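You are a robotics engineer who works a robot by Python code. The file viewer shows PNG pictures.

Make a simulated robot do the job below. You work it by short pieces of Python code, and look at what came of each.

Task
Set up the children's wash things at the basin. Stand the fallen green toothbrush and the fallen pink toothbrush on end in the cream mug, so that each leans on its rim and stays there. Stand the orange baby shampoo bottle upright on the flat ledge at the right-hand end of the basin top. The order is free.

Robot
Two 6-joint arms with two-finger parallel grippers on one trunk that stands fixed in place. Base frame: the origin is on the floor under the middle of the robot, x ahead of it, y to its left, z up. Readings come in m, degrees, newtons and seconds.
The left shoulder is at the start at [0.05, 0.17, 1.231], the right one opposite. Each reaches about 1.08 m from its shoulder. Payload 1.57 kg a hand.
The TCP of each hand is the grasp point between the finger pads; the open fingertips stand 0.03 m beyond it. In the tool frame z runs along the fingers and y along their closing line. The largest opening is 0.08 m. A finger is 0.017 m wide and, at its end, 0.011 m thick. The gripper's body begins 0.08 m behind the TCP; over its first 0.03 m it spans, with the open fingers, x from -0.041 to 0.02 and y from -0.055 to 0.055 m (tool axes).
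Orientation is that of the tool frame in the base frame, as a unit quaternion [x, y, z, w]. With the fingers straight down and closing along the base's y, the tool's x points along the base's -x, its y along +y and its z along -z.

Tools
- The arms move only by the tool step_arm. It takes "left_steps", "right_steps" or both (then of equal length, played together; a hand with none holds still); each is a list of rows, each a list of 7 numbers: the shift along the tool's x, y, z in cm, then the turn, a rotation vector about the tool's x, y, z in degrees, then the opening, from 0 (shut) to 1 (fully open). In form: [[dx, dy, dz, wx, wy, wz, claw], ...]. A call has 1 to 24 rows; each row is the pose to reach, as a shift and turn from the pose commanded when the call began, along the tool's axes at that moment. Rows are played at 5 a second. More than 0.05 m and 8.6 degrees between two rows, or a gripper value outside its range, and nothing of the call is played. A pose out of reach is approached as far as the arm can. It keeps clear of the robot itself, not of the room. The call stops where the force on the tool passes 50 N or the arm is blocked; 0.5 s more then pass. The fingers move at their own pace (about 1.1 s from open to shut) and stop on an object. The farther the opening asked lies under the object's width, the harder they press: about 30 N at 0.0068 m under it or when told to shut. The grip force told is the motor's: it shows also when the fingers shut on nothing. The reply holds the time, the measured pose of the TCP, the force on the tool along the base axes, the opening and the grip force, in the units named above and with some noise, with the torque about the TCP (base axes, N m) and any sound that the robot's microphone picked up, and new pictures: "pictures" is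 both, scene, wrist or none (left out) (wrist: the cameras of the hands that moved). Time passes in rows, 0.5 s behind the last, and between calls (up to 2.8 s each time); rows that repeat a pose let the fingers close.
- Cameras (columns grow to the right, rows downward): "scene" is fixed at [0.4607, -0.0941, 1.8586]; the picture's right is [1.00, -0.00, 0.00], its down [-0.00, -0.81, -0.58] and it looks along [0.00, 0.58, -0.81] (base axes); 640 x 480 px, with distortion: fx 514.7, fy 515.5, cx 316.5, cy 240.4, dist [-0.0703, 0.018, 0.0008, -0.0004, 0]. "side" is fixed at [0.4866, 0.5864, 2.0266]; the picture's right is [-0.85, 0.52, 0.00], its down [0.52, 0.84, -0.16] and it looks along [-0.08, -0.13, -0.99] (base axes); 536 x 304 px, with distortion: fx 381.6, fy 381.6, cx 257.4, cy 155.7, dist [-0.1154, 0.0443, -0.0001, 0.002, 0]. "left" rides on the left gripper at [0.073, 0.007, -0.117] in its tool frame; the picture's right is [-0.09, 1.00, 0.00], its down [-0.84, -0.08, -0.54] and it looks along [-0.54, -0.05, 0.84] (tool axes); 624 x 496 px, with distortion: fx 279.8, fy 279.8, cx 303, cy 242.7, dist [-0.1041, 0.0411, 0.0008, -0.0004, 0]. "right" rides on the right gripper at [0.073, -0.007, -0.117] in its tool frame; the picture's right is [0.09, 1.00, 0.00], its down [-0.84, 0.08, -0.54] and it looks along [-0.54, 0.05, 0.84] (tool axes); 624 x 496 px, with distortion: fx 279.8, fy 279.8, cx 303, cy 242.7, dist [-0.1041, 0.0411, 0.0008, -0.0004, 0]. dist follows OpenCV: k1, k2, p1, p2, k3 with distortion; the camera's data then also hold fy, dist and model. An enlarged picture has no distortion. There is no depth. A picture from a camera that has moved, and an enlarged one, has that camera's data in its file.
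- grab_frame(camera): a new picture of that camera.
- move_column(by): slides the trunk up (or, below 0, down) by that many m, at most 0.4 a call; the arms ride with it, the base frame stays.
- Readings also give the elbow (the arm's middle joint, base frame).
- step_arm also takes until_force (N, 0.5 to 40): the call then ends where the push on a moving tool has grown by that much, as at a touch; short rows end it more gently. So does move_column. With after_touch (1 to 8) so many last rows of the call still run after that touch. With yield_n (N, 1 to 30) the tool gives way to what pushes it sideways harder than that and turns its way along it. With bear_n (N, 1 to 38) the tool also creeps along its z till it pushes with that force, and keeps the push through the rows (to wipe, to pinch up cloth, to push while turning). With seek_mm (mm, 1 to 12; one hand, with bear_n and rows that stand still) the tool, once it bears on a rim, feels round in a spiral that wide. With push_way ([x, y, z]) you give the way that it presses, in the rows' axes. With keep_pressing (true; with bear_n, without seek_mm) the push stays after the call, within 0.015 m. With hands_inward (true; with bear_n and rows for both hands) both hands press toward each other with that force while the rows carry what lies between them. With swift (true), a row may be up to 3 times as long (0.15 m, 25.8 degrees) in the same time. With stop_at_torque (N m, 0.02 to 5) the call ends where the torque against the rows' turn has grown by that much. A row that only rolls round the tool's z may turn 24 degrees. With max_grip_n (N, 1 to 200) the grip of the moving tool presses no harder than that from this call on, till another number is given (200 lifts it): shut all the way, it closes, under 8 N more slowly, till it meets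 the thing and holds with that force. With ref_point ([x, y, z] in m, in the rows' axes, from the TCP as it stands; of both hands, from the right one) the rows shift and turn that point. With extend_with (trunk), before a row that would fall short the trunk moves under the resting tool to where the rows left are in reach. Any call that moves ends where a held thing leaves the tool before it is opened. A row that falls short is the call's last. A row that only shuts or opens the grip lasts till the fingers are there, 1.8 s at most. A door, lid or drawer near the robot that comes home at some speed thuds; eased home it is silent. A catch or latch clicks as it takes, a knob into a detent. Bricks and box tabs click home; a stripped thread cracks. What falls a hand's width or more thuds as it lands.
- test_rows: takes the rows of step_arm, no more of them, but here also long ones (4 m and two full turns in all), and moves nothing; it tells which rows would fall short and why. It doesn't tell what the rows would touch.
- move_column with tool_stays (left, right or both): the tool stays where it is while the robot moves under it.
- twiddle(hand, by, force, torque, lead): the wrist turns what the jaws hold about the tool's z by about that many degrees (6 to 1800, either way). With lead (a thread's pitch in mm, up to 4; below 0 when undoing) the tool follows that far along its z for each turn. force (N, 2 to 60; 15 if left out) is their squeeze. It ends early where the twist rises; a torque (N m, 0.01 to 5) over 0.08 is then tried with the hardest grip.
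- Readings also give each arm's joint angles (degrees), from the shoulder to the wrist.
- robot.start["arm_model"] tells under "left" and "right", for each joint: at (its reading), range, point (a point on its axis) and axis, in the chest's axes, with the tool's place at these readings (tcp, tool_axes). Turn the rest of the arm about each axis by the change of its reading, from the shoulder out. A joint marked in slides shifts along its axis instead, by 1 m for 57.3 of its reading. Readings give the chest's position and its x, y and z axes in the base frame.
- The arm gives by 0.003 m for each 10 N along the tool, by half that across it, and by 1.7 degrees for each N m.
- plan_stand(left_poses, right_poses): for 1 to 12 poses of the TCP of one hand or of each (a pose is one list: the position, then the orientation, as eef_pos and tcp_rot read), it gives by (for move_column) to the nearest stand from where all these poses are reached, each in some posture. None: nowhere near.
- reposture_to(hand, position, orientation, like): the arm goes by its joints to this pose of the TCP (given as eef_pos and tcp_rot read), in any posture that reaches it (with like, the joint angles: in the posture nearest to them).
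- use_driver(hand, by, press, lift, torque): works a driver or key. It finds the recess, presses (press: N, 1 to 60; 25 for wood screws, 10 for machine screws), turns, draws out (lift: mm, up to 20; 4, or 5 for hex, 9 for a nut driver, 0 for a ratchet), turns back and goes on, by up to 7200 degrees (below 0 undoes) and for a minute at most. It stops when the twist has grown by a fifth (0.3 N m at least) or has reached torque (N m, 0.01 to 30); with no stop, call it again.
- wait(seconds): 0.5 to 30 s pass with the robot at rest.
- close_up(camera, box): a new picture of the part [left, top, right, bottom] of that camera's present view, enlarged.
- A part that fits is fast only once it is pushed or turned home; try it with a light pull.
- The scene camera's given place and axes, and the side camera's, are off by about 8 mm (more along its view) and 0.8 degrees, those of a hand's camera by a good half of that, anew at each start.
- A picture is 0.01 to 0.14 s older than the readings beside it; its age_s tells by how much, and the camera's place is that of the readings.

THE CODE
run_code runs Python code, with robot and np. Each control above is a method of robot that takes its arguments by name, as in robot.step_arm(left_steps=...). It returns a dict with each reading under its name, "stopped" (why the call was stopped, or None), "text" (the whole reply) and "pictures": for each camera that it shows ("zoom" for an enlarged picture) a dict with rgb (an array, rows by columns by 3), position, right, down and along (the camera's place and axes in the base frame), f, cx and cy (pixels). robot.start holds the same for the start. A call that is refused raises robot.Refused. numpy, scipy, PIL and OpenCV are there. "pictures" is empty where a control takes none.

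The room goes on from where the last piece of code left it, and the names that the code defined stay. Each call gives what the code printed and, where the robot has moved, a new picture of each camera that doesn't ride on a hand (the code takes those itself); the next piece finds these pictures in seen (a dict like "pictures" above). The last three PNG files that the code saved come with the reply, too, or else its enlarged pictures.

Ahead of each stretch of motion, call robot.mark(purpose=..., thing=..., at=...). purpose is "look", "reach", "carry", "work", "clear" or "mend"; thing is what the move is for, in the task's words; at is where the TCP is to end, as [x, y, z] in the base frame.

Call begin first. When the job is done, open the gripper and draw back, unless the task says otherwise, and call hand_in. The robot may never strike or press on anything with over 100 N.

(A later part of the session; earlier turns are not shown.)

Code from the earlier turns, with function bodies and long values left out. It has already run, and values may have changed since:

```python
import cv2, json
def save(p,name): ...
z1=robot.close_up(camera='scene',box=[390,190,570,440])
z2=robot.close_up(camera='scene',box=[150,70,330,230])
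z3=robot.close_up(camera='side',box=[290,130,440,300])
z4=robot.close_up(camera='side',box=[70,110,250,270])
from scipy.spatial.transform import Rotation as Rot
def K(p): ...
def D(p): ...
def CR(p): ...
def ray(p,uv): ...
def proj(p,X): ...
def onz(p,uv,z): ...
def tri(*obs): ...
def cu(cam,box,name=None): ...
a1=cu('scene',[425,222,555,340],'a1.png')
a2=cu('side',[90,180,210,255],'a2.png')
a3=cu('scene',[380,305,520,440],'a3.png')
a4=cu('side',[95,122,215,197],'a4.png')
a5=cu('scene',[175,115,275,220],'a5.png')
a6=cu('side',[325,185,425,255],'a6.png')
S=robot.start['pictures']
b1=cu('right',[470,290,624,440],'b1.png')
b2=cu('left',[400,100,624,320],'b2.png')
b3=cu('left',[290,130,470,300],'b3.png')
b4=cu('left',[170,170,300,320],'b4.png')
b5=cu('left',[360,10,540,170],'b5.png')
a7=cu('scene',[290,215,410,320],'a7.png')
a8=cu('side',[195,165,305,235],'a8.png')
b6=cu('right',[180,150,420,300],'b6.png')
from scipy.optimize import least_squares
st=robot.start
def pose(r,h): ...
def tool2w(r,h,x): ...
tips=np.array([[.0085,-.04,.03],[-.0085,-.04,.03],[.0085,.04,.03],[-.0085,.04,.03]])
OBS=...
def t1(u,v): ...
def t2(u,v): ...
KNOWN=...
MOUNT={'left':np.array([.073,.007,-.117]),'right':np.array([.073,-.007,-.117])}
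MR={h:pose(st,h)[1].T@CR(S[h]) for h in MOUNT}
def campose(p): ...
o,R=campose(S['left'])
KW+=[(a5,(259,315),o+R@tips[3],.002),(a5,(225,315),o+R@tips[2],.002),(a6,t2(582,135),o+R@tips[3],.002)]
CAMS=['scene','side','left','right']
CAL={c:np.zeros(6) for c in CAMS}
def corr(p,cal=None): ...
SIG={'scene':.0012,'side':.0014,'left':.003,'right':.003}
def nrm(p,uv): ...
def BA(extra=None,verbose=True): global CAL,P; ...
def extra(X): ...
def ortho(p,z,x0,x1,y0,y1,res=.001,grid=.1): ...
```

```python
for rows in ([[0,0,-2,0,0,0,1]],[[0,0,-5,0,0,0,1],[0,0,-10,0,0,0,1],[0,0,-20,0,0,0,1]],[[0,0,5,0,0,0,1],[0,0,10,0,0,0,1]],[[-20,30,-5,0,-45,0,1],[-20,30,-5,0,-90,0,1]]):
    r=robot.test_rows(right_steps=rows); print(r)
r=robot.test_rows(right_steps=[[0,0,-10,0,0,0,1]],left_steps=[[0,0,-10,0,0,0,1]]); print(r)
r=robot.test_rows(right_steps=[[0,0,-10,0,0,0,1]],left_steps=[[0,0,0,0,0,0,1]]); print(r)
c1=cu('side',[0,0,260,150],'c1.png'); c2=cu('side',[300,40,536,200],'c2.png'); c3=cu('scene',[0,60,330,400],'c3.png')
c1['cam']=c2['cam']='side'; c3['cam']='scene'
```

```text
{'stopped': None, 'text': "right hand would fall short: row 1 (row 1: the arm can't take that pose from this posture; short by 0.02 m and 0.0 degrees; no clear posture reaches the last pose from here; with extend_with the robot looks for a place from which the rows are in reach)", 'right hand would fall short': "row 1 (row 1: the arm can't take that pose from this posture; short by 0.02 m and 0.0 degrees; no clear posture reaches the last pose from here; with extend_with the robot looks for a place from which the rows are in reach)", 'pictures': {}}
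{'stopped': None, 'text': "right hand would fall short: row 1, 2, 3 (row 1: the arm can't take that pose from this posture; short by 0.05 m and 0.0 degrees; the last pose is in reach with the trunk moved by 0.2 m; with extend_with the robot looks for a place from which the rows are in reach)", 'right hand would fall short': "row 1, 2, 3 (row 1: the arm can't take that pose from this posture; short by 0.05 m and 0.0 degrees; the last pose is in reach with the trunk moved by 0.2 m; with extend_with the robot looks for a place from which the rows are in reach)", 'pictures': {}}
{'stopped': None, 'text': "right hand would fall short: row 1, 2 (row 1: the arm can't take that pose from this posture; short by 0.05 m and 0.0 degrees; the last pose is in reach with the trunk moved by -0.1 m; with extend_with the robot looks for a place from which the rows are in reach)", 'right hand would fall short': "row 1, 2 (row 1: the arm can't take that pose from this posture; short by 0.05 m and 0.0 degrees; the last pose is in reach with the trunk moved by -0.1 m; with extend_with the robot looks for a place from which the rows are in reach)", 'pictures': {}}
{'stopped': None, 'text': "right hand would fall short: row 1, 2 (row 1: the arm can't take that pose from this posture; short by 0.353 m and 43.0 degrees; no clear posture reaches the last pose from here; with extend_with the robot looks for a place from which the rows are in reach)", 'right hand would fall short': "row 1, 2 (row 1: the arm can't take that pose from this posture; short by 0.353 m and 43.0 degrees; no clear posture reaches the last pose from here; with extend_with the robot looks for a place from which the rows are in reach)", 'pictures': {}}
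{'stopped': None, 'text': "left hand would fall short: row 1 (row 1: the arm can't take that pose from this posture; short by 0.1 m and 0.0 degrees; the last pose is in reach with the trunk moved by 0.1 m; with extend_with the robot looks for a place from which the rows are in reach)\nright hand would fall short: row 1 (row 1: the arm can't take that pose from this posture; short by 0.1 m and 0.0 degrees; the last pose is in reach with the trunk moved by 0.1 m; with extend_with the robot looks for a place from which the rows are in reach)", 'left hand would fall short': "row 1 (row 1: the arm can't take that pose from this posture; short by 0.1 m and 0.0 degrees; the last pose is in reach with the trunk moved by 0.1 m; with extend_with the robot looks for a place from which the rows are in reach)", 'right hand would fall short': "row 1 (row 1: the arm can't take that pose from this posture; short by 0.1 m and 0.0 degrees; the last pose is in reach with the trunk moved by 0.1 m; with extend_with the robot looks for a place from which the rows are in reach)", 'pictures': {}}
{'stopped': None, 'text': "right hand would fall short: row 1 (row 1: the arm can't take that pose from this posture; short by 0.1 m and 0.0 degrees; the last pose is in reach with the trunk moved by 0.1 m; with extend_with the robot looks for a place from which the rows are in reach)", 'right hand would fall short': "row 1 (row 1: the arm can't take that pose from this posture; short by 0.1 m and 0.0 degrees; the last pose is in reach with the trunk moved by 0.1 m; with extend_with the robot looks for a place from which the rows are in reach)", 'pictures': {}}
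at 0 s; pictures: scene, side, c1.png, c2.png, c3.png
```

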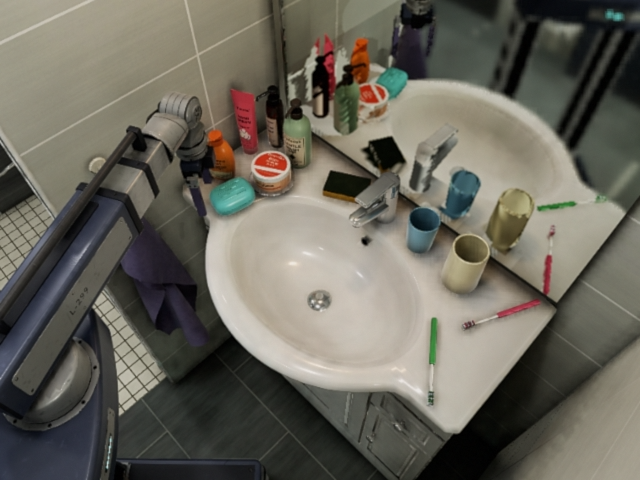

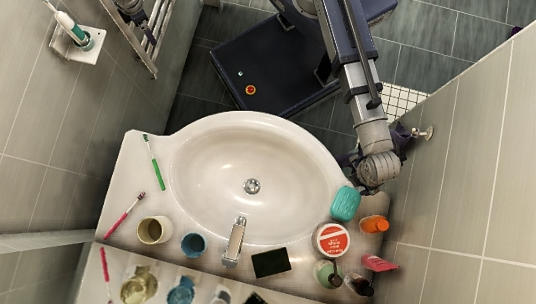

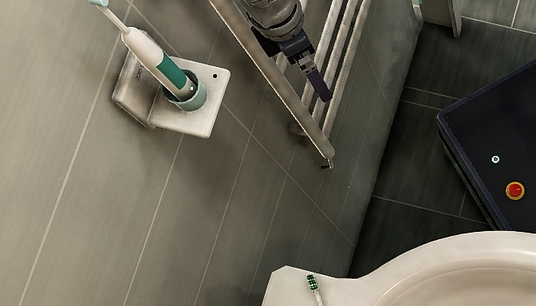

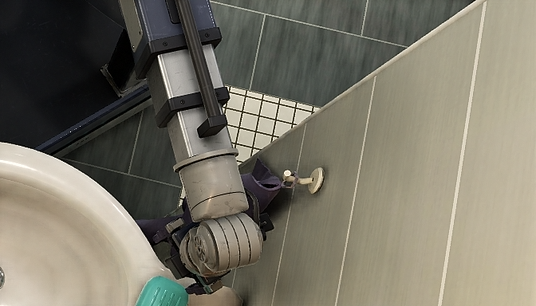

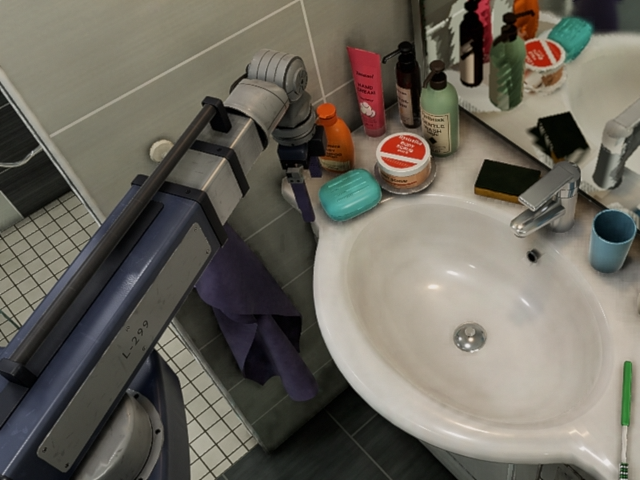

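```python
Z2=z2['pictures']['zoom'];Z3=z3['pictures']['zoom']
uu=np.array([np.cos(np.radians(44.3)),np.sin(np.radians(44.3)),0]); vv=np.array([-uu[1],uu[0],0])
def show(n,X): print(n,X,'u %.3f v %.3f'%(X@uu,X@vv))
def ctri(*o): return tri(*[(corr(p),uv) for p,uv in o])
for n,o in {'grout':((a5,(271,52)),(a6,(365,247))),'hook':((c3,(162,152)),(c2,(317,180))),'tubeL':((Z2,(294,61)),(Z3,(327,243))),'tubeR':((Z2,(362,76)),(Z3,(296,251))),
 'pump_green':((Z2,(488,99)),(Z3,(215,268))),'pump_black':((Z2,(419,58)),(Z3,(273,287))),'bluecup':((z1['pictures']['zoom'],(209,57)),(z4['pictures']['zoom'],(334,254)))}.items():
    X,e=ctri(*o); show(n,X); print('  ',e)
for uv in [(350,270),(420,35)]: show('rfloor',onz(corr(c1),uv,0))
for uv in [(262,450),(330,398)]: show('lfloor',onz(corr(c3),uv,0))
for uv in [(265,0),(430,200)]: show('rfloor(r)',onz(corr(b6),uv,0))
X,e=ctri((c1,(328,155)),(b6,(203,15))); show('radiator foot',X); print(e)
show('rtcp',pose(st,'right')[0]); show('bottle',P['bottle_top']); show('mug',P['mug_rim']); show('corner',P['corner_back'])
for uv in [(120,15),(320,155),(585,338)]: show('mirrorfoot',onz(corr(a1),uv,.897))
d1=cu('scene',[190,120,260,190],'d1.png'); d2=cu('side',[345,205,410,245],'d2.png'); d1['cam']='scene'; d2['cam']='side'
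```

```text
grout [0.2011 0.8428 1.0009] u 0.733 v 0.463
   [0.0014, 0.0014]
hook [-0.0037  0.6367  1.0847] u 0.442 v 0.458
   [0.0011, 0.0011]
tubeL [0.252  0.8747 1.0839] u 0.791 v 0.450
   [0.0005, 0.0005]
tubeR [0.2998 0.8623 1.0799] u 0.817 v 0.408
   [0.0052, 0.0052]
pump_green [0.4043 0.8214 1.0891] u 0.863 v 0.305
   [0.0, 0.0]
pump_black [0.3479 0.8874 1.0755] u 0.869 v 0.392
   [0.0001, 0.0001]
bluecup [0.6775 0.5641 0.9873] u 0.879 v -0.069
   [0.0012, 0.0012]
rfloor [ 0.6881 -0.0711  0.    ] u 0.443 v -0.531
rfloor [ 0.158  -0.5981  0.    ] u -0.305 v -0.538
lfloor [-0.1124  0.5687  0.    ] u 0.317 v 0.486
lfloor [ 0.0549  0.7176 -0.    ] u 0.540 v 0.475
rfloor(r) [ 0.6312 -0.1188  0.    ] u 0.369 v -0.526
rfloor(r) [0.9302 0.1843 0.    ] u 0.794 v -0.518
radiator foot [ 0.5489 -0.1405  0.5403] u 0.295 v -0.484
[0.0048, 0.0048]
rtcp [ 0.494  -0.0558  1.0103] u 0.315 v -0.385
bottle [0.2176 0.7777 1.0331] u 0.699 v 0.405
mug [0.7552 0.472  1.0116] u 0.870 v -0.190
corner [0.9506 0.3969 0.8943] u 0.958 v -0.380
mirrorfoot [0.7383 0.615  0.897 ] u 0.958 v -0.075
mirrorfoot [0.8339 0.5185 0.897 ] u 0.959 v -0.211
mirrorfoot [0.9477 0.4053 0.897 ] u 0.961 v -0.372
at 0 s; pictures: d1.png, d2.png
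```

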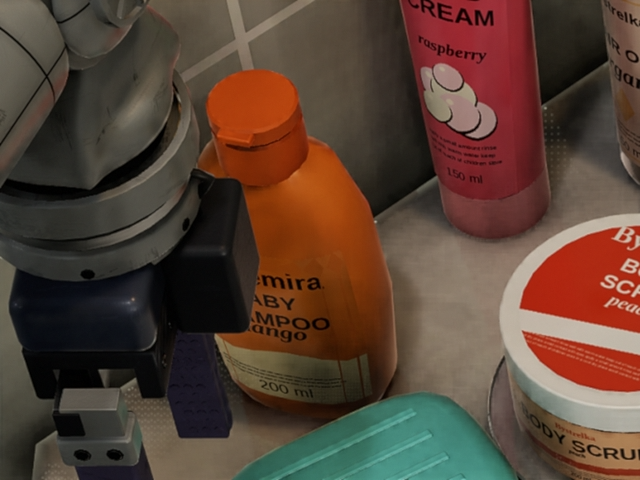

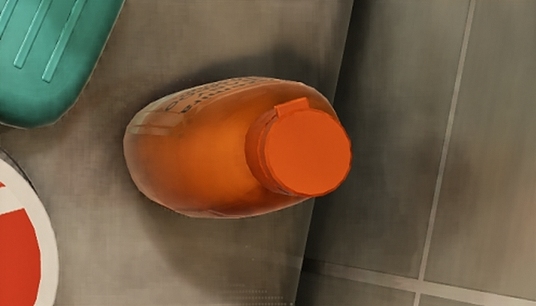

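```python
def draw(p,curves,scale=1,col=(0,255,255)):
    im=cv2.resize(p['rgb'],None,fx=scale,fy=scale,interpolation=cv2.INTER_CUBIC).copy(); q=corr(p)
    for c in curves:
        uv=(proj(q,c)+.5)*scale-.5
        if len(uv)==1: cv2.circle(im,tuple(np.round(uv[0]).astype(int).tolist()),3,col,1)
        else: cv2.polylines(im,[np.round(uv*16).astype(np.int32)],False,col,1,cv2.LINE_AA,4)
    return im
def ell(c,a,b,z,ang=0):
    t=np.linspace(0,2*np.pi,49); e1=np.array([np.cos(ang),np.sin(ang),0]); e2=np.array([-e1[1],e1[0],0])
    return np.array([c[0],c[1],z])+np.outer(a*np.cos(t),e1)+np.outer(b*np.sin(t),e2)
B=P['bottle_top']; ang=np.radians(-16)
cv=[ell(B,a,b,z,ang) for a,b,z in[(.030,.021,.897),(.034,.024,.95),(.024,.018,1.007),(.0157,.0157,1.009),(.0157,.0157,1.033)]]
save(draw(d1,cv),'t1.png');save(draw(d2,cv),'t2.png');save(draw(b2,cv),'t3.png')
# kinematics
SH={'left':np.array([.05,.17]),'right':np.array([.05,-.17])}; L=.22
R0=np.diag([-1.,1,-1])
def rx(a): return Rot.from_euler('x',a,degrees=True).as_matrix()
def ry(a): return Rot.from_euler('y',a,degrees=True).as_matrix()
def rz(a): return Rot.from_euler('z',a,degrees=True).as_matrix()
# q=[yaw(base sense), reach, roll(about arm), pitch(0=down,+=outward), spin(about up)]
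def fk(h,q,H):
    R=rz(q[0])@rx(q[2])@ry(-q[3])@rz(q[4])@R0
    W=np.r_[SH[h]+q[1]*np.array([np.cos(np.radians(q[0])),np.sin(np.radians(q[0]))]),H]
    return W+L*R[:,2],R
def ik(h,p,R):
    W=p-L*R[:,2]; d=W[:2]-SH[h]; yaw=np.degrees(np.arctan2(d[1],d[0]))
    e=Rot.from_matrix(rz(-yaw)@R@R0).as_euler('XYZ',degrees=True)
    return np.array([yaw,np.linalg.norm(d),e[0],-e[1],e[2]]),W[2]
for h in SH: print(h,ik(h,*pose(st,h)))
def frame(z,xhint):
    z=z/np.linalg.norm(z); x=xhint-z*(xhint@z); x/=np.linalg.norm(x); return np.c_[x,np.cross(z,x),z]
UP=np.array([0,0,1.])
def az(a): return np.array([np.cos(np.radians(a)),np.sin(np.radians(a)),0])
sind=lambda a:np.sin(np.radians(a)); cosd=lambda a:np.cos(np.radians(a))
for n in('green','pink'):
    t=P[n+'_tail']-P[n+'_neck']; t[2]=0; t/=np.linalg.norm(t); print(n,t,np.degrees(np.arctan2(t[1],t[0])))
    for a in(15,25,35):
      for sg in(1,-1):
        R=frame(-UP*cosd(a)+t*sind(a),sg*t); g=P[n+'_tail']-.135*t
        print(a,sg,ik('right',g-.025*R[:,2],R))
for hz in(-20,0,20,45,70,90,110,130):
    for sg in(1,-1):
        t=-UP*cosd(20)-az(hz)*sind(20); R=frame(-UP*sind(45)+az(hz)*cosd(45),sg*t)
        g=np.r_[P['mug_rim'][:2],.903]-.018*az(hz)-.135*t; print(hz,sg,ik('right',g-.025*R[:,2],R))
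```

```text
left (array([ 71.6718,   0.4923,  -0.    ,  -0.    , -71.6718]), np.float64(1.2289999999999999))
right (array([ 14.4242,   0.4585,  -0.    ,  -0.    , -14.4242]), np.float64(1.2303))
green [0.1631 0.9866 0.    ] 80.61022337972837
15 1 (array([  30.07  ,    0.6995,   11.6882,    9.4676, -128.4886]), np.float64(1.141414704779846))
15 -1 (array([30.07  ,  0.6995, 11.6882,  9.4676, 51.5114]), np.float64(1.141414704779846))
25 1 (array([  27.4379,    0.6747,   20.4682,   14.6742, -124.1643]), np.float64(1.1268082851630035))
25 -1 (array([27.4379,  0.6747, 20.4682, 14.6742, 55.8357]), np.float64(1.1268082851630035))
35 1 (array([  24.8403,    0.6532,   30.0675,   18.8231, -119.132 ]), np.float64(1.1054551281898273))
35 -1 (array([24.8403,  0.6532, 30.0675, 18.8231, 60.868 ]), np.float64(1.1054551281898273))
pink [0.9501 0.3119 0.    ] 18.176103699364422
15 1 (array([ 37.5099,   0.853 ,  -5.0695,  14.1359, 160.0372]), np.float64(1.138936255059536))
15 -1 (array([ 37.5099,   0.853 ,  -5.0695,  14.1359, -19.9628]), np.float64(1.138936255059536))
25 1 (array([ 38.4438,   0.8152,  -9.1758,  23.3565, 157.8319]), np.float64(1.1243298354426936))
25 -1 (array([ 38.4438,   0.8152,  -9.1758,  23.3565, -22.1681]), np.float64(1.1243298354426936))
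35 1 (array([ 39.3842,   0.7806, -14.2143,  32.3256, 154.6529]), np.float64(1.1029766784695174))
35 -1 (array([ 39.3842,   0.7806, -14.2143,  32.3256, -25.3471]), np.float64(1.1029766784695174))
-20 1 (array([ 50.563 ,   0.8955, -43.3199,  13.6096, -75.9894]), np.float64(1.2030996651968018))
-20 -1 (array([ 50.563 ,   0.8955, -43.3199,  13.6096, 104.0106]), np.float64(1.2030996651968018))
0 1 (array([ 48.8976,   0.852 , -36.9993,  27.701 , -58.3295]), np.float64(1.2030996651968018))
0 -1 (array([ 48.8976,   0.852 , -36.9993,  27.701 , 121.6705]), np.float64(1.2030996651968018))
20 1 (array([ 46.1611,   0.8213, -23.7925,  39.3954, -34.7872]), np.float64(1.2030996651968018))
20 -1 (array([ 46.1611,   0.8213, -23.7925,  39.3954, 145.2128]), np.float64(1.2030996651968018))
45 1 (array([41.8341,  0.8088,  3.1611, 44.9126,  4.4727]), np.float64(1.2030996651968018))
45 -1 (array([  41.8341,    0.8088,    3.1611,   44.9126, -175.5273]), np.float64(1.2030996651968018))
70 1 (array([37.6461,  0.8279, 28.1534, 36.6792, 41.8569]), np.float64(1.2030996651968018))
70 -1 (array([  37.6461,    0.8279,   28.1534,   36.6792, -138.1431]), np.float64(1.2030996651968018))
90 1 (array([35.1725,  0.8627, 39.2633, 24.0367, 63.5129]), np.float64(1.2030996651968018))
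90 -1 (array([  35.1725,    0.8627,   39.2633,   24.0367, -116.4871]), np.float64(1.2030996651968018))
110 1 (array([33.8209,  0.9085, 44.1584,  9.725 , 80.1318]), np.float64(1.2030996651968018))
110 -1 (array([ 33.8209,   0.9085,  44.1584,   9.725 , -99.8682]), np.float64(1.2030996651968018))
130 1 (array([33.6203,  0.9588, 44.822 , -4.5065, 94.5205]), np.float64(1.2030996651968018))
130 -1 (array([ 33.6203,   0.9588,  44.822 ,  -4.5065, -85.4795]), np.float64(1.2030996651968018))
at 0 s; pictures: t1.png, t2.png, t3.png
```

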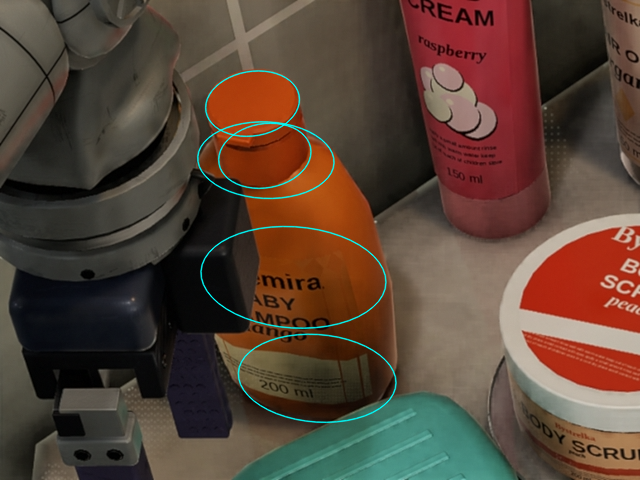

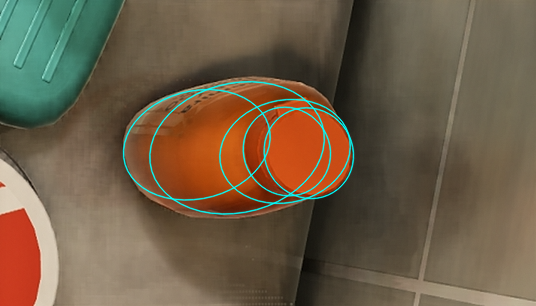

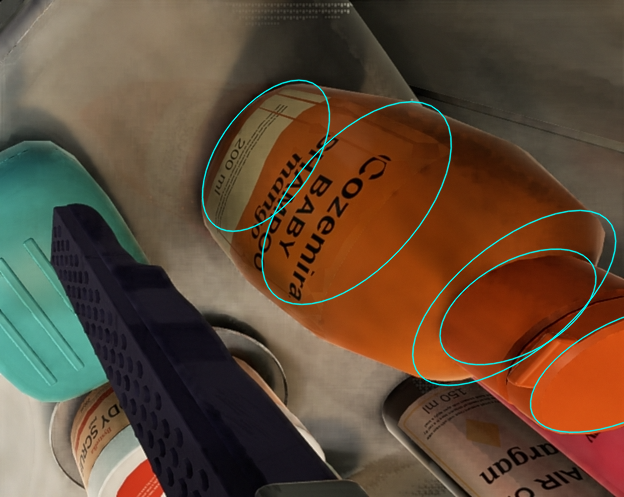

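```python
def onplane(p,uv,n,d0):
    o,d=ray(corr(p),uv); return o+d*(d0-o@n)/(d@n)
for uv in [(113,97),(148,127)]: X=onplane(c1,uv,vv,-.523); show('shelf wall',X)
for uv in [(208,137),(230,70)]: show('shelf edge',onz(corr(c1),uv,X[2]))
for uv in [(260,43),(253,207),(250,301),(248,358)]: print(onz(corr(a3),uv,.903))
H=1.2305
CMD={h:(np.array([*campose(S[h])[0][:2],H-L]),R0.copy()) for h in SH}
print(CMD)
def rows_from(h,poses,claws):
    p0,Rc=CMD[h]; return [[*map(float,100*Rc.T@(p-p0)),*map(float,Rot.from_matrix(Rc.T@R).as_rotvec(degrees=True)),float(c)] for (p,R),c in zip(poses,claws)]
def ease(n): s=np.arange(1,n+1)/n; return .5*s+.5*(3*s**2-2*s**3)
def jpath(h,q1,n,bend=None):
    q0,Hh=ik(h,*CMD[h]); out=[]
    for s in ease(n):
        q=q0+(q1-q0)*s
        if bend is not None: q=q+np.array(bend)*4*s*(1-s)
        out.append(fk(h,q,H))
    return out
def steps(h,poses):
    a=[CMD[h]]+poses
    return max(np.linalg.norm(b[0]-c[0]) for b,c in zip(a,a[1:])),max(np.degrees(Rot.from_matrix(b[1].T@c[1]).magnitude()) for b,c in zip(a,a[1:]))
A=22
tg=np.array([.1631,.9866,0]); Rg=frame(-UP*cosd(A)+tg*sind(A),-tg); gg=P['green_neck']-.036*tg
qg,Hg=ik('right',gg-.027*Rg[:,2],Rg); print(qg,Hg)
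BETA=38; Rb=frame(-UP*cosd(BETA)+az(164)*sind(BETA),az(164))
ql,_=ik('left',np.array([.235,.555,1]),Rb); print(ql)
n=12
pr=jpath('right',qg,n,[3,-.02,0,0,-5]); pl=jpath('left',ql,n)
print(steps('right',pr),steps('left',pl))
for (p,R),(p2,R2) in zip(pr,pl):
    W=p-L*R[:,2]; C=p+R@[.1,0,-.117]; C2=p2+R2@[.1,0,-.117]; print(p,'W u,v %.3f %.3f cam %.3f %.3f'%(W@uu,W@vv,C@uu,C@vv),'|',p2,'%.3f'%(C2@vv))
rr=rows_from('right',pr,np.linspace(1,.42,n)); rl=rows_from('left',pl,np.ones(n))
print(robot.test_rows(right_steps=rr,left_steps=rl)['text'])
```

```text
shelf wall [ 0.7169 -0.0311  1.1871] u 0.491 v -0.523
shelf wall [ 0.7183 -0.0298  1.1017] u 0.493 v -0.523
shelf edge [0.6551 0.0249 1.1017] u 0.486 v -0.440
shelf edge [ 0.5851 -0.0461  1.1017] u 0.387 v -0.442
[0.6884 0.378  0.903 ]
[0.6713 0.2777 0.903 ]
[0.6628 0.225  0.903 ]
[0.6578 0.1946 0.903 ]
{'left': (array([0.2024, 0.6366, 1.0105]), array([[-1.,  0.,  0.],
       [ 0.,  1.,  0.],
       [ 0.,  0., -1.]])), 'right': (array([ 0.4949, -0.0554,  1.0105]), array([[-1.,  0.,  0.],
       [ 0.,  1.,  0.],
       [ 0.,  0., -1.]]))}
[28.1275  0.6809 17.7691 13.1864 54.5558] 1.132702313093669
[ 47.8041   0.4693  35.032  -15.7701 -68.8098]
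(np.float64(0.03462882104546628), np.float64(8.696234181474313)) (np.float64(0.010165180472358197), np.float64(4.326503453533102))
[ 0.501  -0.0393  1.0105] W u,v 0.327 -0.380 cam 0.253 -0.314 | [0.2045 0.6315 1.0106] 0.378
[ 0.5092 -0.0178  1.0107] W u,v 0.343 -0.373 cam 0.265 -0.313 | [0.2072 0.6248 1.0112] 0.369
[0.5194 0.0078 1.0112] W u,v 0.362 -0.365 cam 0.282 -0.313 | [0.2101 0.6172 1.0125] 0.358
[0.5314 0.0364 1.0119] W u,v 0.384 -0.358 cam 0.302 -0.315 | [0.2131 0.6089 1.0148] 0.346
[0.5451 0.0667 1.0131] W u,v 0.408 -0.351 cam 0.325 -0.318 | [0.2162 0.6004 1.0182] 0.332
[0.5606 0.0974 1.0146] W u,v 0.434 -0.345 cam 0.352 -0.324 | [0.2192 0.592  1.0227] 0.318
[0.5777 0.1275 1.0164] W u,v 0.461 -0.341 cam 0.382 -0.331 | [0.2222 0.584  1.0281] 0.302
[0.596  0.1557 1.0185] W u,v 0.487 -0.339 cam 0.414 -0.340 | [0.2252 0.5764 1.0343] 0.287
[0.615  0.181  1.0208] W u,v 0.513 -0.339 cam 0.447 -0.351 | [0.228  0.5696 1.0408] 0.273
[0.6336 0.2027 1.023 ] W u,v 0.536 -0.341 cam 0.478 -0.361 | [0.2308 0.5637 1.0471] 0.259
[0.6504 0.2199 1.0249] W u,v 0.556 -0.343 cam 0.506 -0.370 | [0.2331 0.5587 1.0527] 0.248
[0.6639 0.2323 1.0265] W u,v 0.571 -0.346 cam 0.527 -0.378 | [0.235  0.555  1.0571] 0.239
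every row is in reach
at 0 s; pictures: scene, side
```

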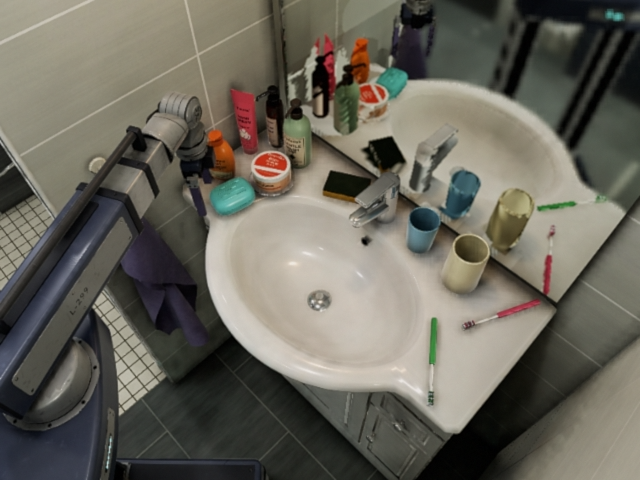

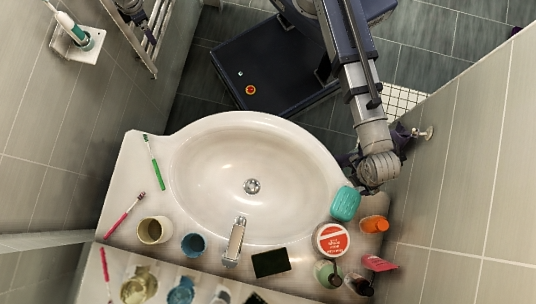

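```python
CMD={'left':fk('left',[71.62,.4914,0,0,-71.62],H),'right':fk('right',[14.32,.4587,0,0,-14.32],H)}
CLAW={'left':1.,'right':1.}
def brief(r):
    print('stopped:',r['stopped'],'t',r.get('time_s'),'chest',r.get('chest position'))
    for h in SH:
        if h+'_eef_pos' in r: print(h,r[h+'_eef_pos'],'cmd',CMD[h][0],'rot err %.2f'%np.degrees(Rot.from_matrix(CMD[h][1].T@pose(r,h)[1]).magnitude()),'F',r[h+'_wrist_force'],'T',r[h+'_torque'],'w',r[h+'_width'],'g',r[h+'_grip_force'],r[h+'_joint angles'])
    for k in r:
        if k not in st and k!='pictures': print(k,r[k])
def go(right=None,left=None,rc=None,lc=None,**kw):
    a={};E={}
    for h,ps,c in(('right',right,rc),('left',left,lc)):
        if ps is None: continue
        c=np.full(len(ps),CLAW[h]) if c is None else (np.linspace(CLAW[h],c,len(ps)+1)[1:] if np.isscalar(c) else c)
        a[h+'_steps']=rows_from(h,ps,c); E[h]=(ps[-1],c[-1])
    t=robot.test_rows(**a)['text']
    if t!='every row is in reach': raise Exception(t)
    r=robot.step_arm(**a,**kw)
    for h,(p,c) in E.items():
        CMD[h]=p if r['stopped'] is None else pose(r,h); CLAW[h]=float(c)
    for k,p in r['pictures'].items(): p['cam']=k
    brief(r); return r
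def col(by,**kw):
    global H
    r=robot.move_column(by=float(by),**kw)
    if r['stopped'] is not None: by=r['chest position'][2]+.0007-H
    H+=by
    for h in SH: CMD[h]=(CMD[h][0]+UP*by,CMD[h][1])
    brief(r); return r
def grab(c,name=None):
    p=robot.grab_frame(camera=c)['pictures'][c]; p['cam']=c
    if name: save(p,name)
    return p
def cu(cam,box,name=None):
    p=robot.close_up(camera=cam,box=[int(b) for b in box])['pictures']['zoom']; p['cam']=cam
    if name: save(p,name)
    return p
gg=P['green_neck']-.032*tg; qg,Hg=ik('right',gg-.027*Rg[:,2],Rg)
n=13
pr=jpath('right',qg,n,[3,-.02,0,0,-3]); pl=jpath('left',ql,n); print(steps('right',pr))
robot.mark(purpose='reach',thing='green toothbrush',at=[float(x) for x in gg-.027*Rg[:,2]])
r=go(pr,pl,rc=.42)
w1=grab('right','w1.png'); wl1=grab('left','wl1.png')
```

```text
(np.float64(0.032507265507414666), np.float64(8.008045887841911))
stopped: None t 3.9 chest [0.0004, 0.0012, 1.2298]
left [0.2359, 0.5559, 1.0556] cmd [0.235  0.555  1.0571] rot err 0.18 F [0.2, -0.3, 0.7] T [0.0, 0.01, 0.01] w 0.0799 g 0.0 [47.8, 0.0, 2.3, 1.7, -35.0, -105.8, -68.9]
right [0.6655, 0.2365, 1.0257] cmd [0.6646 0.2363 1.0265] rot err 0.35 F [0.3, 0.1, 0.7] T [-0.02, 0.01, 0.0] w 0.034 g 0.1 [-28.3, 0.0, 8.1, 8.1, 17.7, -76.9, -54.2]
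left joints allow a turn about the tool's z of [100.0, -240.0]
right joints allow a turn about the tool's z of [220.0, -110.0]
at 4 s; pictures: scene, side, w1.png, wl1.png
```

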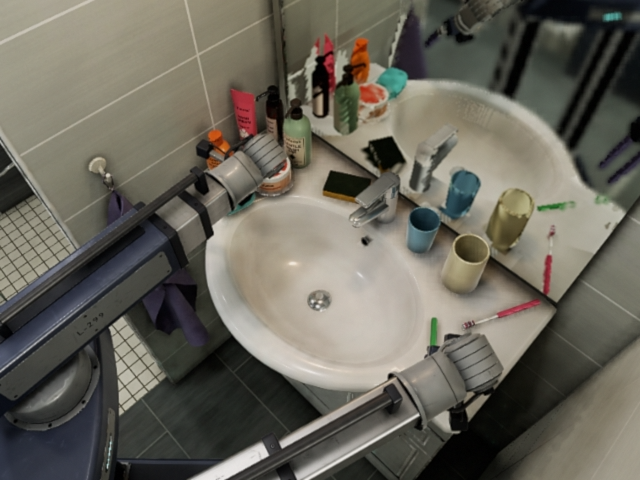

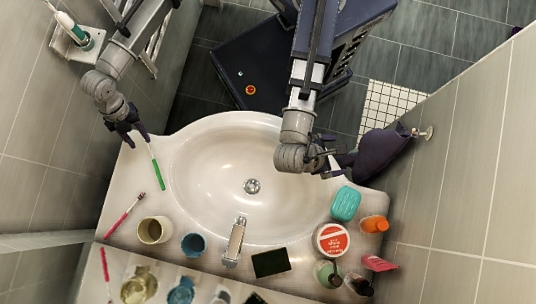

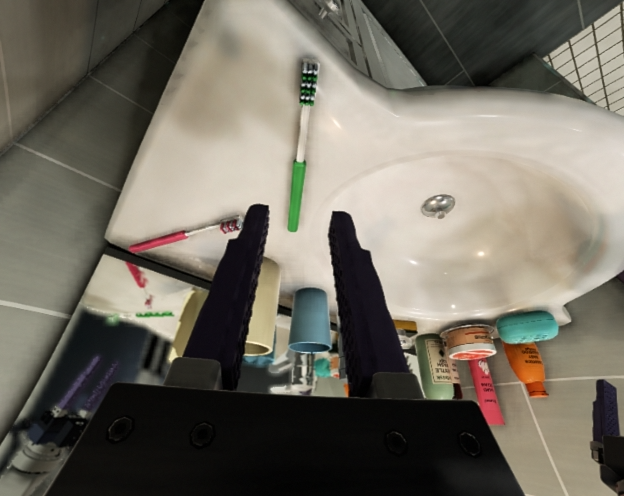

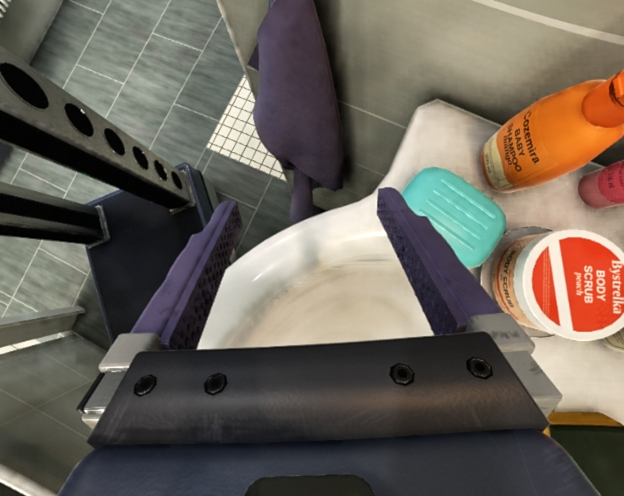

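```python
e1=cu('right',[200,45,400,245],'e1.png'); e2=cu('right',[90,190,260,300],'e2.png'); e3=cu('left',[390,50,624,280],'e3.png')
for p in (w1,e1,e2): print(campose(p)[0],CMD['right'][0])
for p in (wl1,e3): print(campose(p)[0],CMD['left'][0])
print(proj(corr(e1),[P['green_tail'],P['green_neck']]),proj(corr(e2),[P['pink_tail'],P['pink_neck'],P['corner_back']]),proj(corr(w1),[P['drain']]),proj(corr(e3),[P['soap1a'],P['soap1b'],P['bottle_tab']]))
```

```text
[0.6648 0.2352 1.0255] [0.6646 0.2363 1.0265]
[0.6648 0.2352 1.0255] [0.6646 0.2363 1.0265]
[0.6648 0.2352 1.0255] [0.6646 0.2363 1.0265]
[0.2351 0.5571 1.0556] [0.235  0.555  1.0571]
[0.2351 0.5571 1.0556] [0.235  0.555  1.0571]
[[297.5248 464.2326]
 [314.5005 295.4122]] [[156.7423 265.7676]
 [361.795  211.0908]
 [ 53.0733 228.6579]] [[441.4007 216.6878]] [[165.4497 348.3572]
 [281.8868 429.0511]
 [602.9219  79.7962]]
at 4 s; pictures: e1.png, e2.png, e3.png
```

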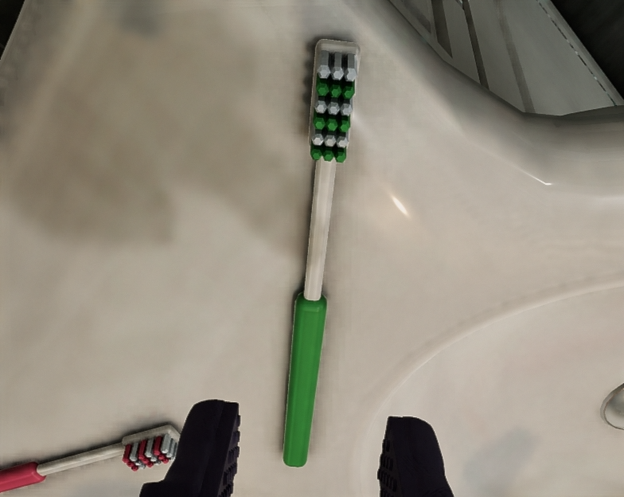

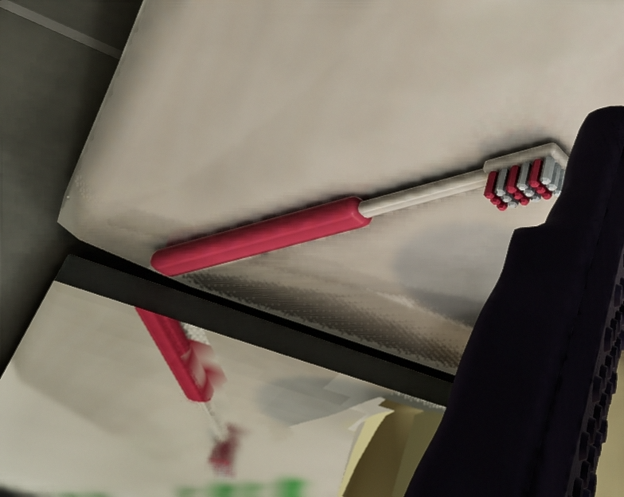

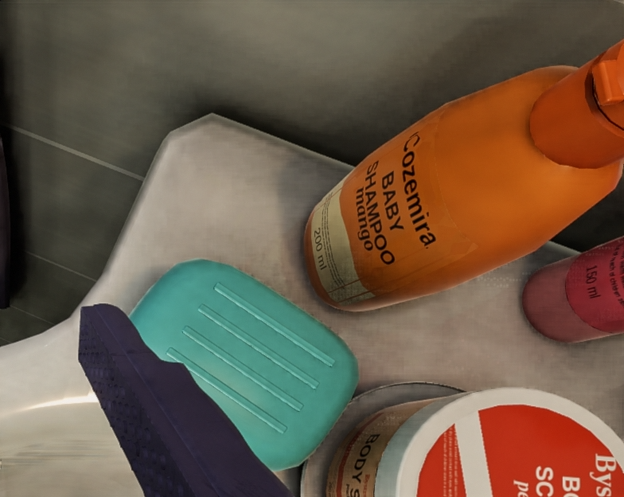

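```python
OBS['green_tail'].append((e1,(295,463))); OBS['green_neck'].append((e1,(312,294)))
OBS['pink_tail'].append((e2,(157,264))); OBS['pink_neck'].append((e2,(364,209))); OBS['corner_back'].append((e2,(57,222)))
OBS['drain'].append((w1,(439.5,215)))
OBS['soap1a'].append((e3,(169,351))); OBS['soap1b'].append((e3,(285,430))); OBS['soap2a'].append((e3,(185,330))); OBS['soap2b'].append((e3,(302,407))); OBS['bottle_tab'].append((e3,(604,80)))
BA(extra,False)
for k in('green_tail','green_neck','pink_tail','pink_neck','mug_rim','corner_back','bottle_top'): print(k,P[k])
print(onz(corr(e1),(338,42),P['green_neck'][2]))
tg=P['green_tail']-P['green_neck']; tg[2]=0; tg/=np.linalg.norm(tg); gg2=P['green_neck']-.032*tg
o,R=campose(w1); tip=o+.027*R[:,2]; d=gg2-tip; print(tg,'err along %.4f lateral %.4f down %.4f'%(d@tg,d@R[:,1],d[2]),'corner z',(o+R@[.0085,0,.03])[2])
assert abs(d@R[:,1])<.003 and abs(d@tg)<.005
r=col(-.082)
w2=grab('right','w2.png'); f1=cu('right',[220,100,400,280],'f1.png')
```

```text
green_tail [0.689  0.3769 0.9038]
green_neck [0.6725 0.2783 0.9028]
pink_tail [0.9164 0.412  0.9014]
pink_neck [0.8212 0.3809 0.9012]
mug_rim [0.7562 0.4727 1.0104]
corner_back [0.9526 0.3981 0.8911]
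bottle_top [0.2182 0.7775 1.0322]
[0.6588 0.198  0.9028]
[0.1645 0.9864 0.    ] err along 0.0017 lateral -0.0010 down -0.0977 corner z 0.9945216375101645
stopped: None t 5.4 chest [-0.0006, 0.0012, 1.149]
left [0.2354, 0.5554, 0.9743] cmd [0.235  0.555  0.9751] rot err 0.18 F [-0.6, 0.4, -0.1] T [0.02, 0.01, 0.01] w 0.0799 g 0.1 [47.8, 0.0, 2.3, 1.7, -35.1, -105.8, -68.9]
right [0.6648, 0.2364, 0.9447] cmd [0.6646 0.2363 0.9445] rot err 0.35 F [1.3, -0.1, 0.0] T [0.01, 0.05, 0.01] w 0.034 g 0.1 [-28.3, 0.0, 8.1, 8.1, 17.7, -76.9, -54.2]
at 5 s; pictures: scene, side, w2.png, f1.png
```

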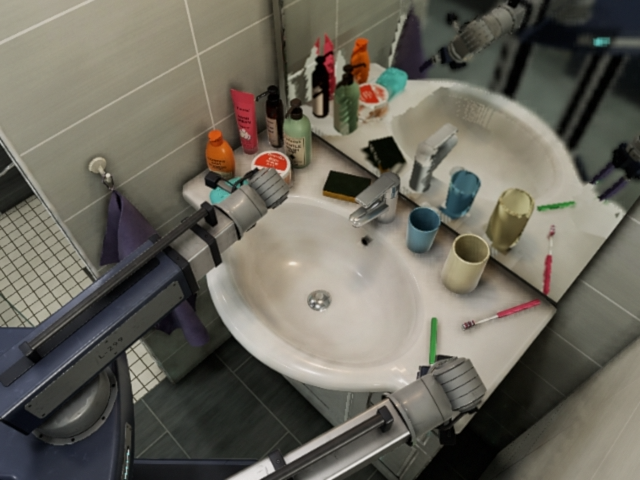

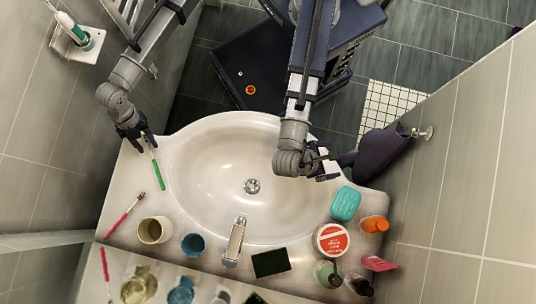

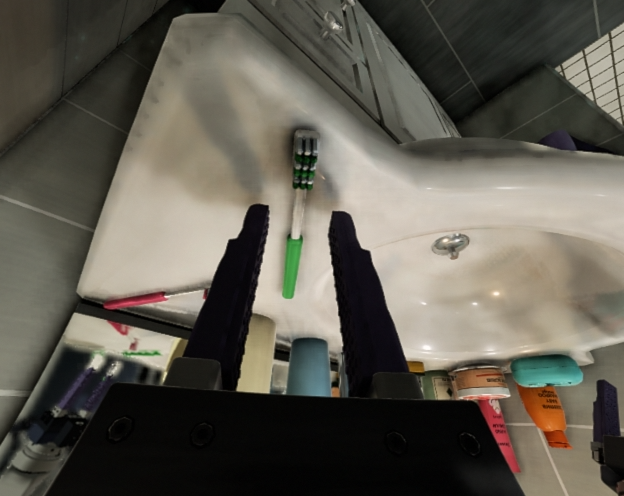

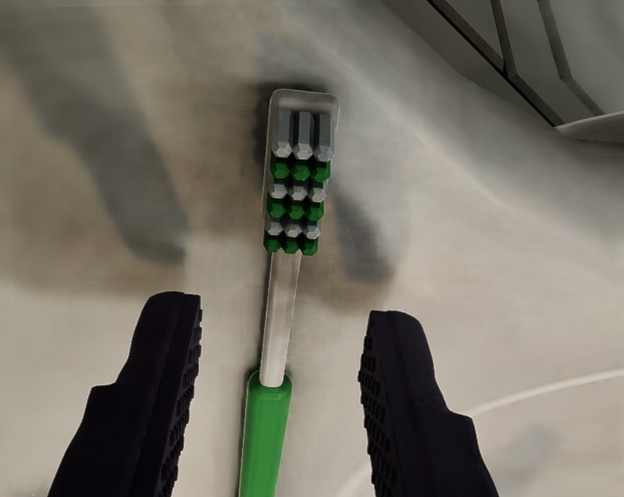

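```python
OBS['green_neck'].append((f1,(271,379))); OBS['green_tail'].append((w2,(288,296)))
OBS['green_head']=[(f1,(305,97)),(e1,(338,44))]
OBS['green_tuft']=[(f1,(303,152)),(e1,(337,74))]
OBS['drain'].append((w2,(454,255)))
BA(extra,False)
for k in('green_tail','green_neck','green_head','green_tuft','pink_tail','pink_neck','mug_rim'): print(k,P[k])
print(ctri((f1,(271,379)),(e1,(312,294))))
o,R=campose(w2); print(o,o+R@[.0085,0,.03],o+R@[-.0085,0,.03])
print(proj(corr(f1),[o+R@[.0085,s*.017,.03] for s in(-1,1)]))
print('neck w',np.linalg.norm(onz(corr(f1),(267,300),.9025)-onz(corr(f1),(294,302),.9025)))
print('handle h',onplane(e2,(358,197),az(108.2),P['pink_neck']@az(108.2)),onplane(e2,(365,226),az(108.2),P['pink_neck']@az(108.2)))
```

```text
green_tail [0.6894 0.3769 0.9038]
green_neck [0.6726 0.278  0.9035]
green_head [0.6586 0.1974 0.9055]
green_tuft [0.6589 0.1998 0.9168]
pink_tail [0.9167 0.4117 0.9019]
pink_neck [0.8215 0.3807 0.9017]
mug_rim [0.7564 0.4726 1.0108]
(array([0.6724, 0.2762, 0.9052]), [0.0, 0.0])
[0.6645 0.2353 0.9442] [0.665  0.2384 0.9132] [0.6676 0.254  0.9195]
[[203.3781 293.4035]
 [367.9196 307.468 ]]
neck w 0.006150908146636264
handle h [0.8255 0.382  0.8952] [0.8176 0.3794 0.91  ]
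at 5 s; pictures: none, as the robot has not moved
```

```python
r=col(-.014,until_force=3)
w3=grab('right'); f2=cu('right',[220,120,400,300],'f2.png'); o,R=campose(w3); print(o+R@[.0085,0,.03])
```

```text
stopped: the force on the tool changed by as much as was asked; the commanded pose is now the measured one t 7.1 chest [0.0003, 0.0013, 1.1356]
left [0.2354, 0.5553, 0.9618] cmd [0.235  0.555  0.9629] rot err 0.18 F [0.4, 1.2, 0.0] T [0.0, 0.02, 0.01] w 0.0799 g 0.1 [47.7, 0.0, 2.3, 1.7, -35.1, -106.0, -68.8]
right [0.6664, 0.2363, 0.9306] cmd [0.6646 0.2363 0.9323] rot err 0.14 F [-0.8, 0.7, 2.9] T [0.01, -0.02, 0.04] w 0.034 g 0.0 [-28.3, 0.0, 8.1, 8.1, 17.8, -76.9, -54.3]
[0.6649 0.2393 0.9003]
at 7 s; pictures: scene, side, f2.png
```

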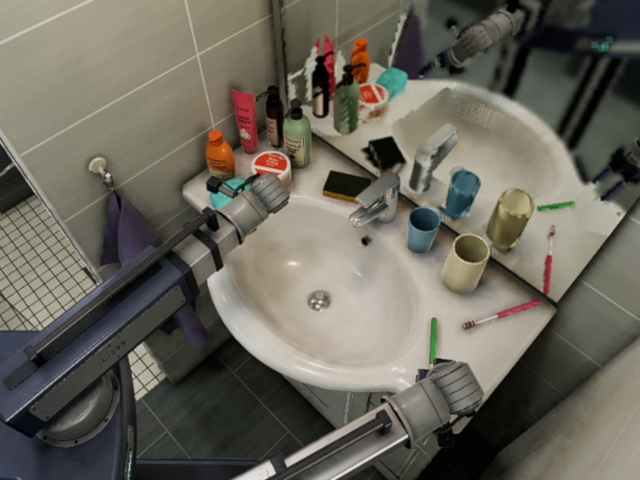

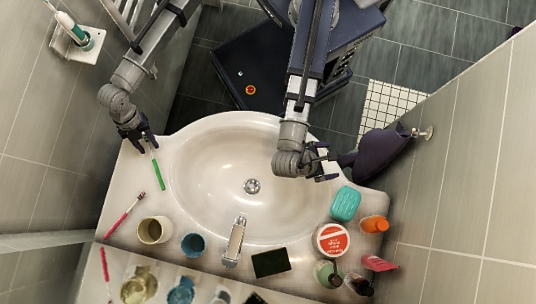

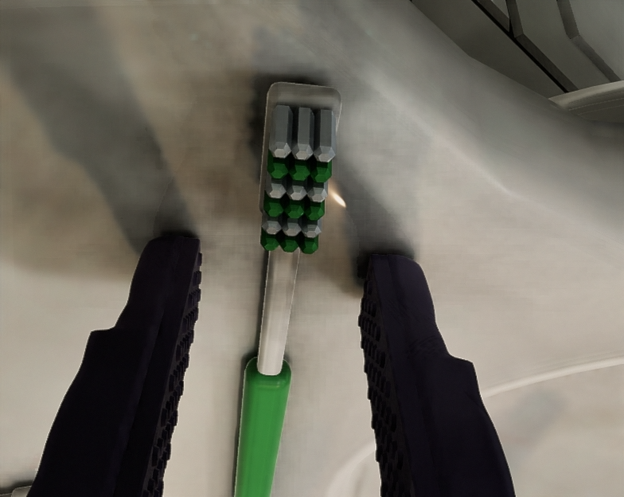

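```python
r=go([CMD['right']],rc=[0.],max_grip_n=20)
w4=grab('right'); f3=cu('right',[220,120,400,330],'f3.png')
```

```text
stopped: None t 9.1 chest [0.0003, 0.0011, 1.1357]
left [0.2354, 0.5551, 0.9619] cmd [0.235  0.555  0.9629] rot err 0.18 F [0.5, 0.2, -0.4] T [0.0, 0.02, 0.02] w 0.0799 g 0.1 [47.7, 0.0, 2.3, 1.7, -35.1, -105.9, -68.8]
right [0.6661, 0.2361, 0.9306] cmd [0.6646 0.2363 0.9323] rot err 0.09 F [0.0, -0.9, 3.4] T [-0.03, 0.01, 0.02] w 0.005 g 18.5 [-28.3, 0.0, 8.1, 8.1, 17.6, -76.8, -54.3]
left_mean force [-0.05, 0.07, -0.01]
right_mean force [0.17, -0.5, 2.63]
right joints allow a turn about the tool's z of [220.0, -110.0]
at 9 s; pictures: scene, side, f3.png
```

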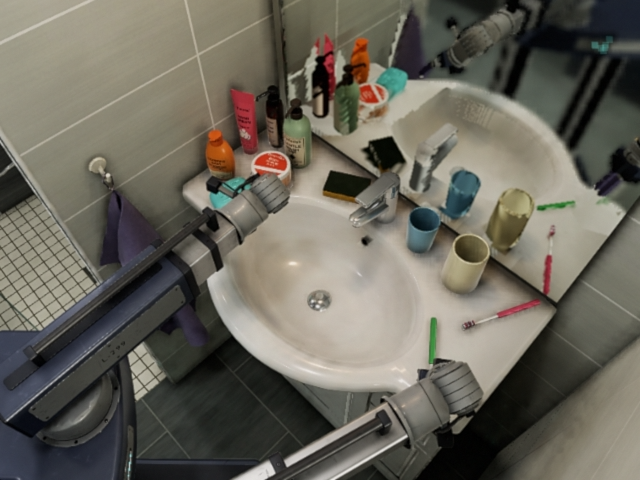

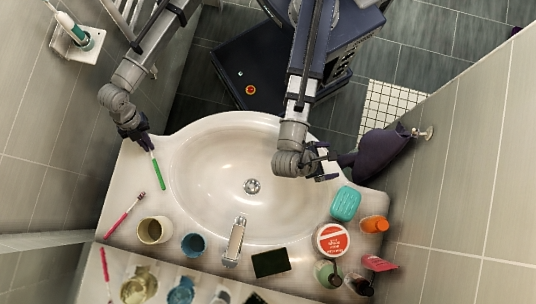

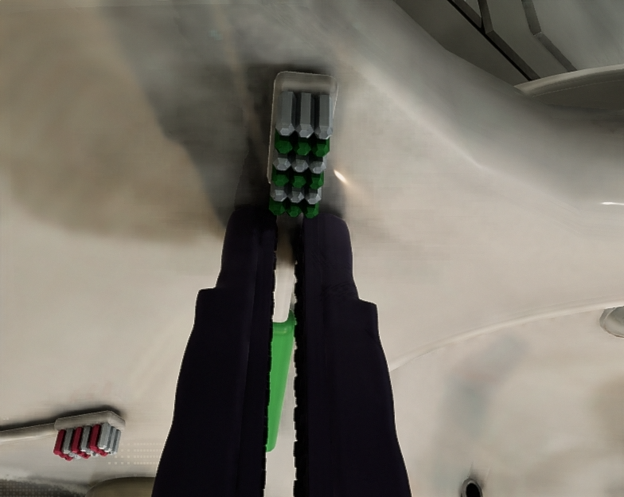

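```python
o,R=campose(w4); TAIL=R.T@(P['green_tail']+.001*tg-o); HEAD=R.T@(P['green_head']-o); TAIL[1]=HEAD[1]=0; print(TAIL,HEAD)
MUG=P['mug_rim'].copy()
def insert_pose(TAIL,HEAD,tailpos,lean_az,lean,hz):
    tt=(TAIL-HEAD)/np.linalg.norm(TAIL-HEAD); t=-UP*cosd(lean)-az(lean_az)*sind(lean)
    R=frame(t,az(hz))@frame(tt,np.array([0,0,1.])).T
    return tailpos-R@TAIL,R
tp=np.r_[MUG[:2],MUG[2]+.02]-.019*az(-8)
pi_,Ri=insert_pose(TAIL,HEAD,tp,-8,22,-8); qi,Hi=ik('right',pi_,Ri); print(pi_,qi,Hi)
robot.mark(purpose='carry',thing='green toothbrush',at=[float(x) for x in pi_-UP*.125])
r=col(Hi-H)
w5=grab('right','w5.png'); f4=cu('right',[220,120,400,330],'f4.png')
```

```text
[-0.1235  0.      0.0796] [0.0456 0.     0.0094]
[0.7672 0.471  1.1747] [ 49.7076   0.869  -40.6478  22.3761 113.9127] 1.3290071893403026
stopped: None t 11.8 chest [-0.0003, 0.0026, 1.3282]
left [0.2357, 0.5551, 1.1542] cmd [0.235  0.555  1.1556] rot err 0.18 F [0.3, 0.2, 0.5] T [0.01, -0.05, -0.02] w 0.0799 g 0.1 [47.8, 0.0, 2.3, 1.7, -35.0, -105.8, -68.8]
right [0.6658, 0.2356, 1.1244] cmd [0.6646 0.2363 1.125 ] rot err 0.18 F [-0.2, 0.7, -0.3] T [-0.01, 0.02, 0.01] w 0.005 g 18.4 [-28.3, 0.0, 8.1, 8.1, 17.6, -76.8, -54.3]
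at 12 s; pictures: scene, side, w5.png, f4.png
```

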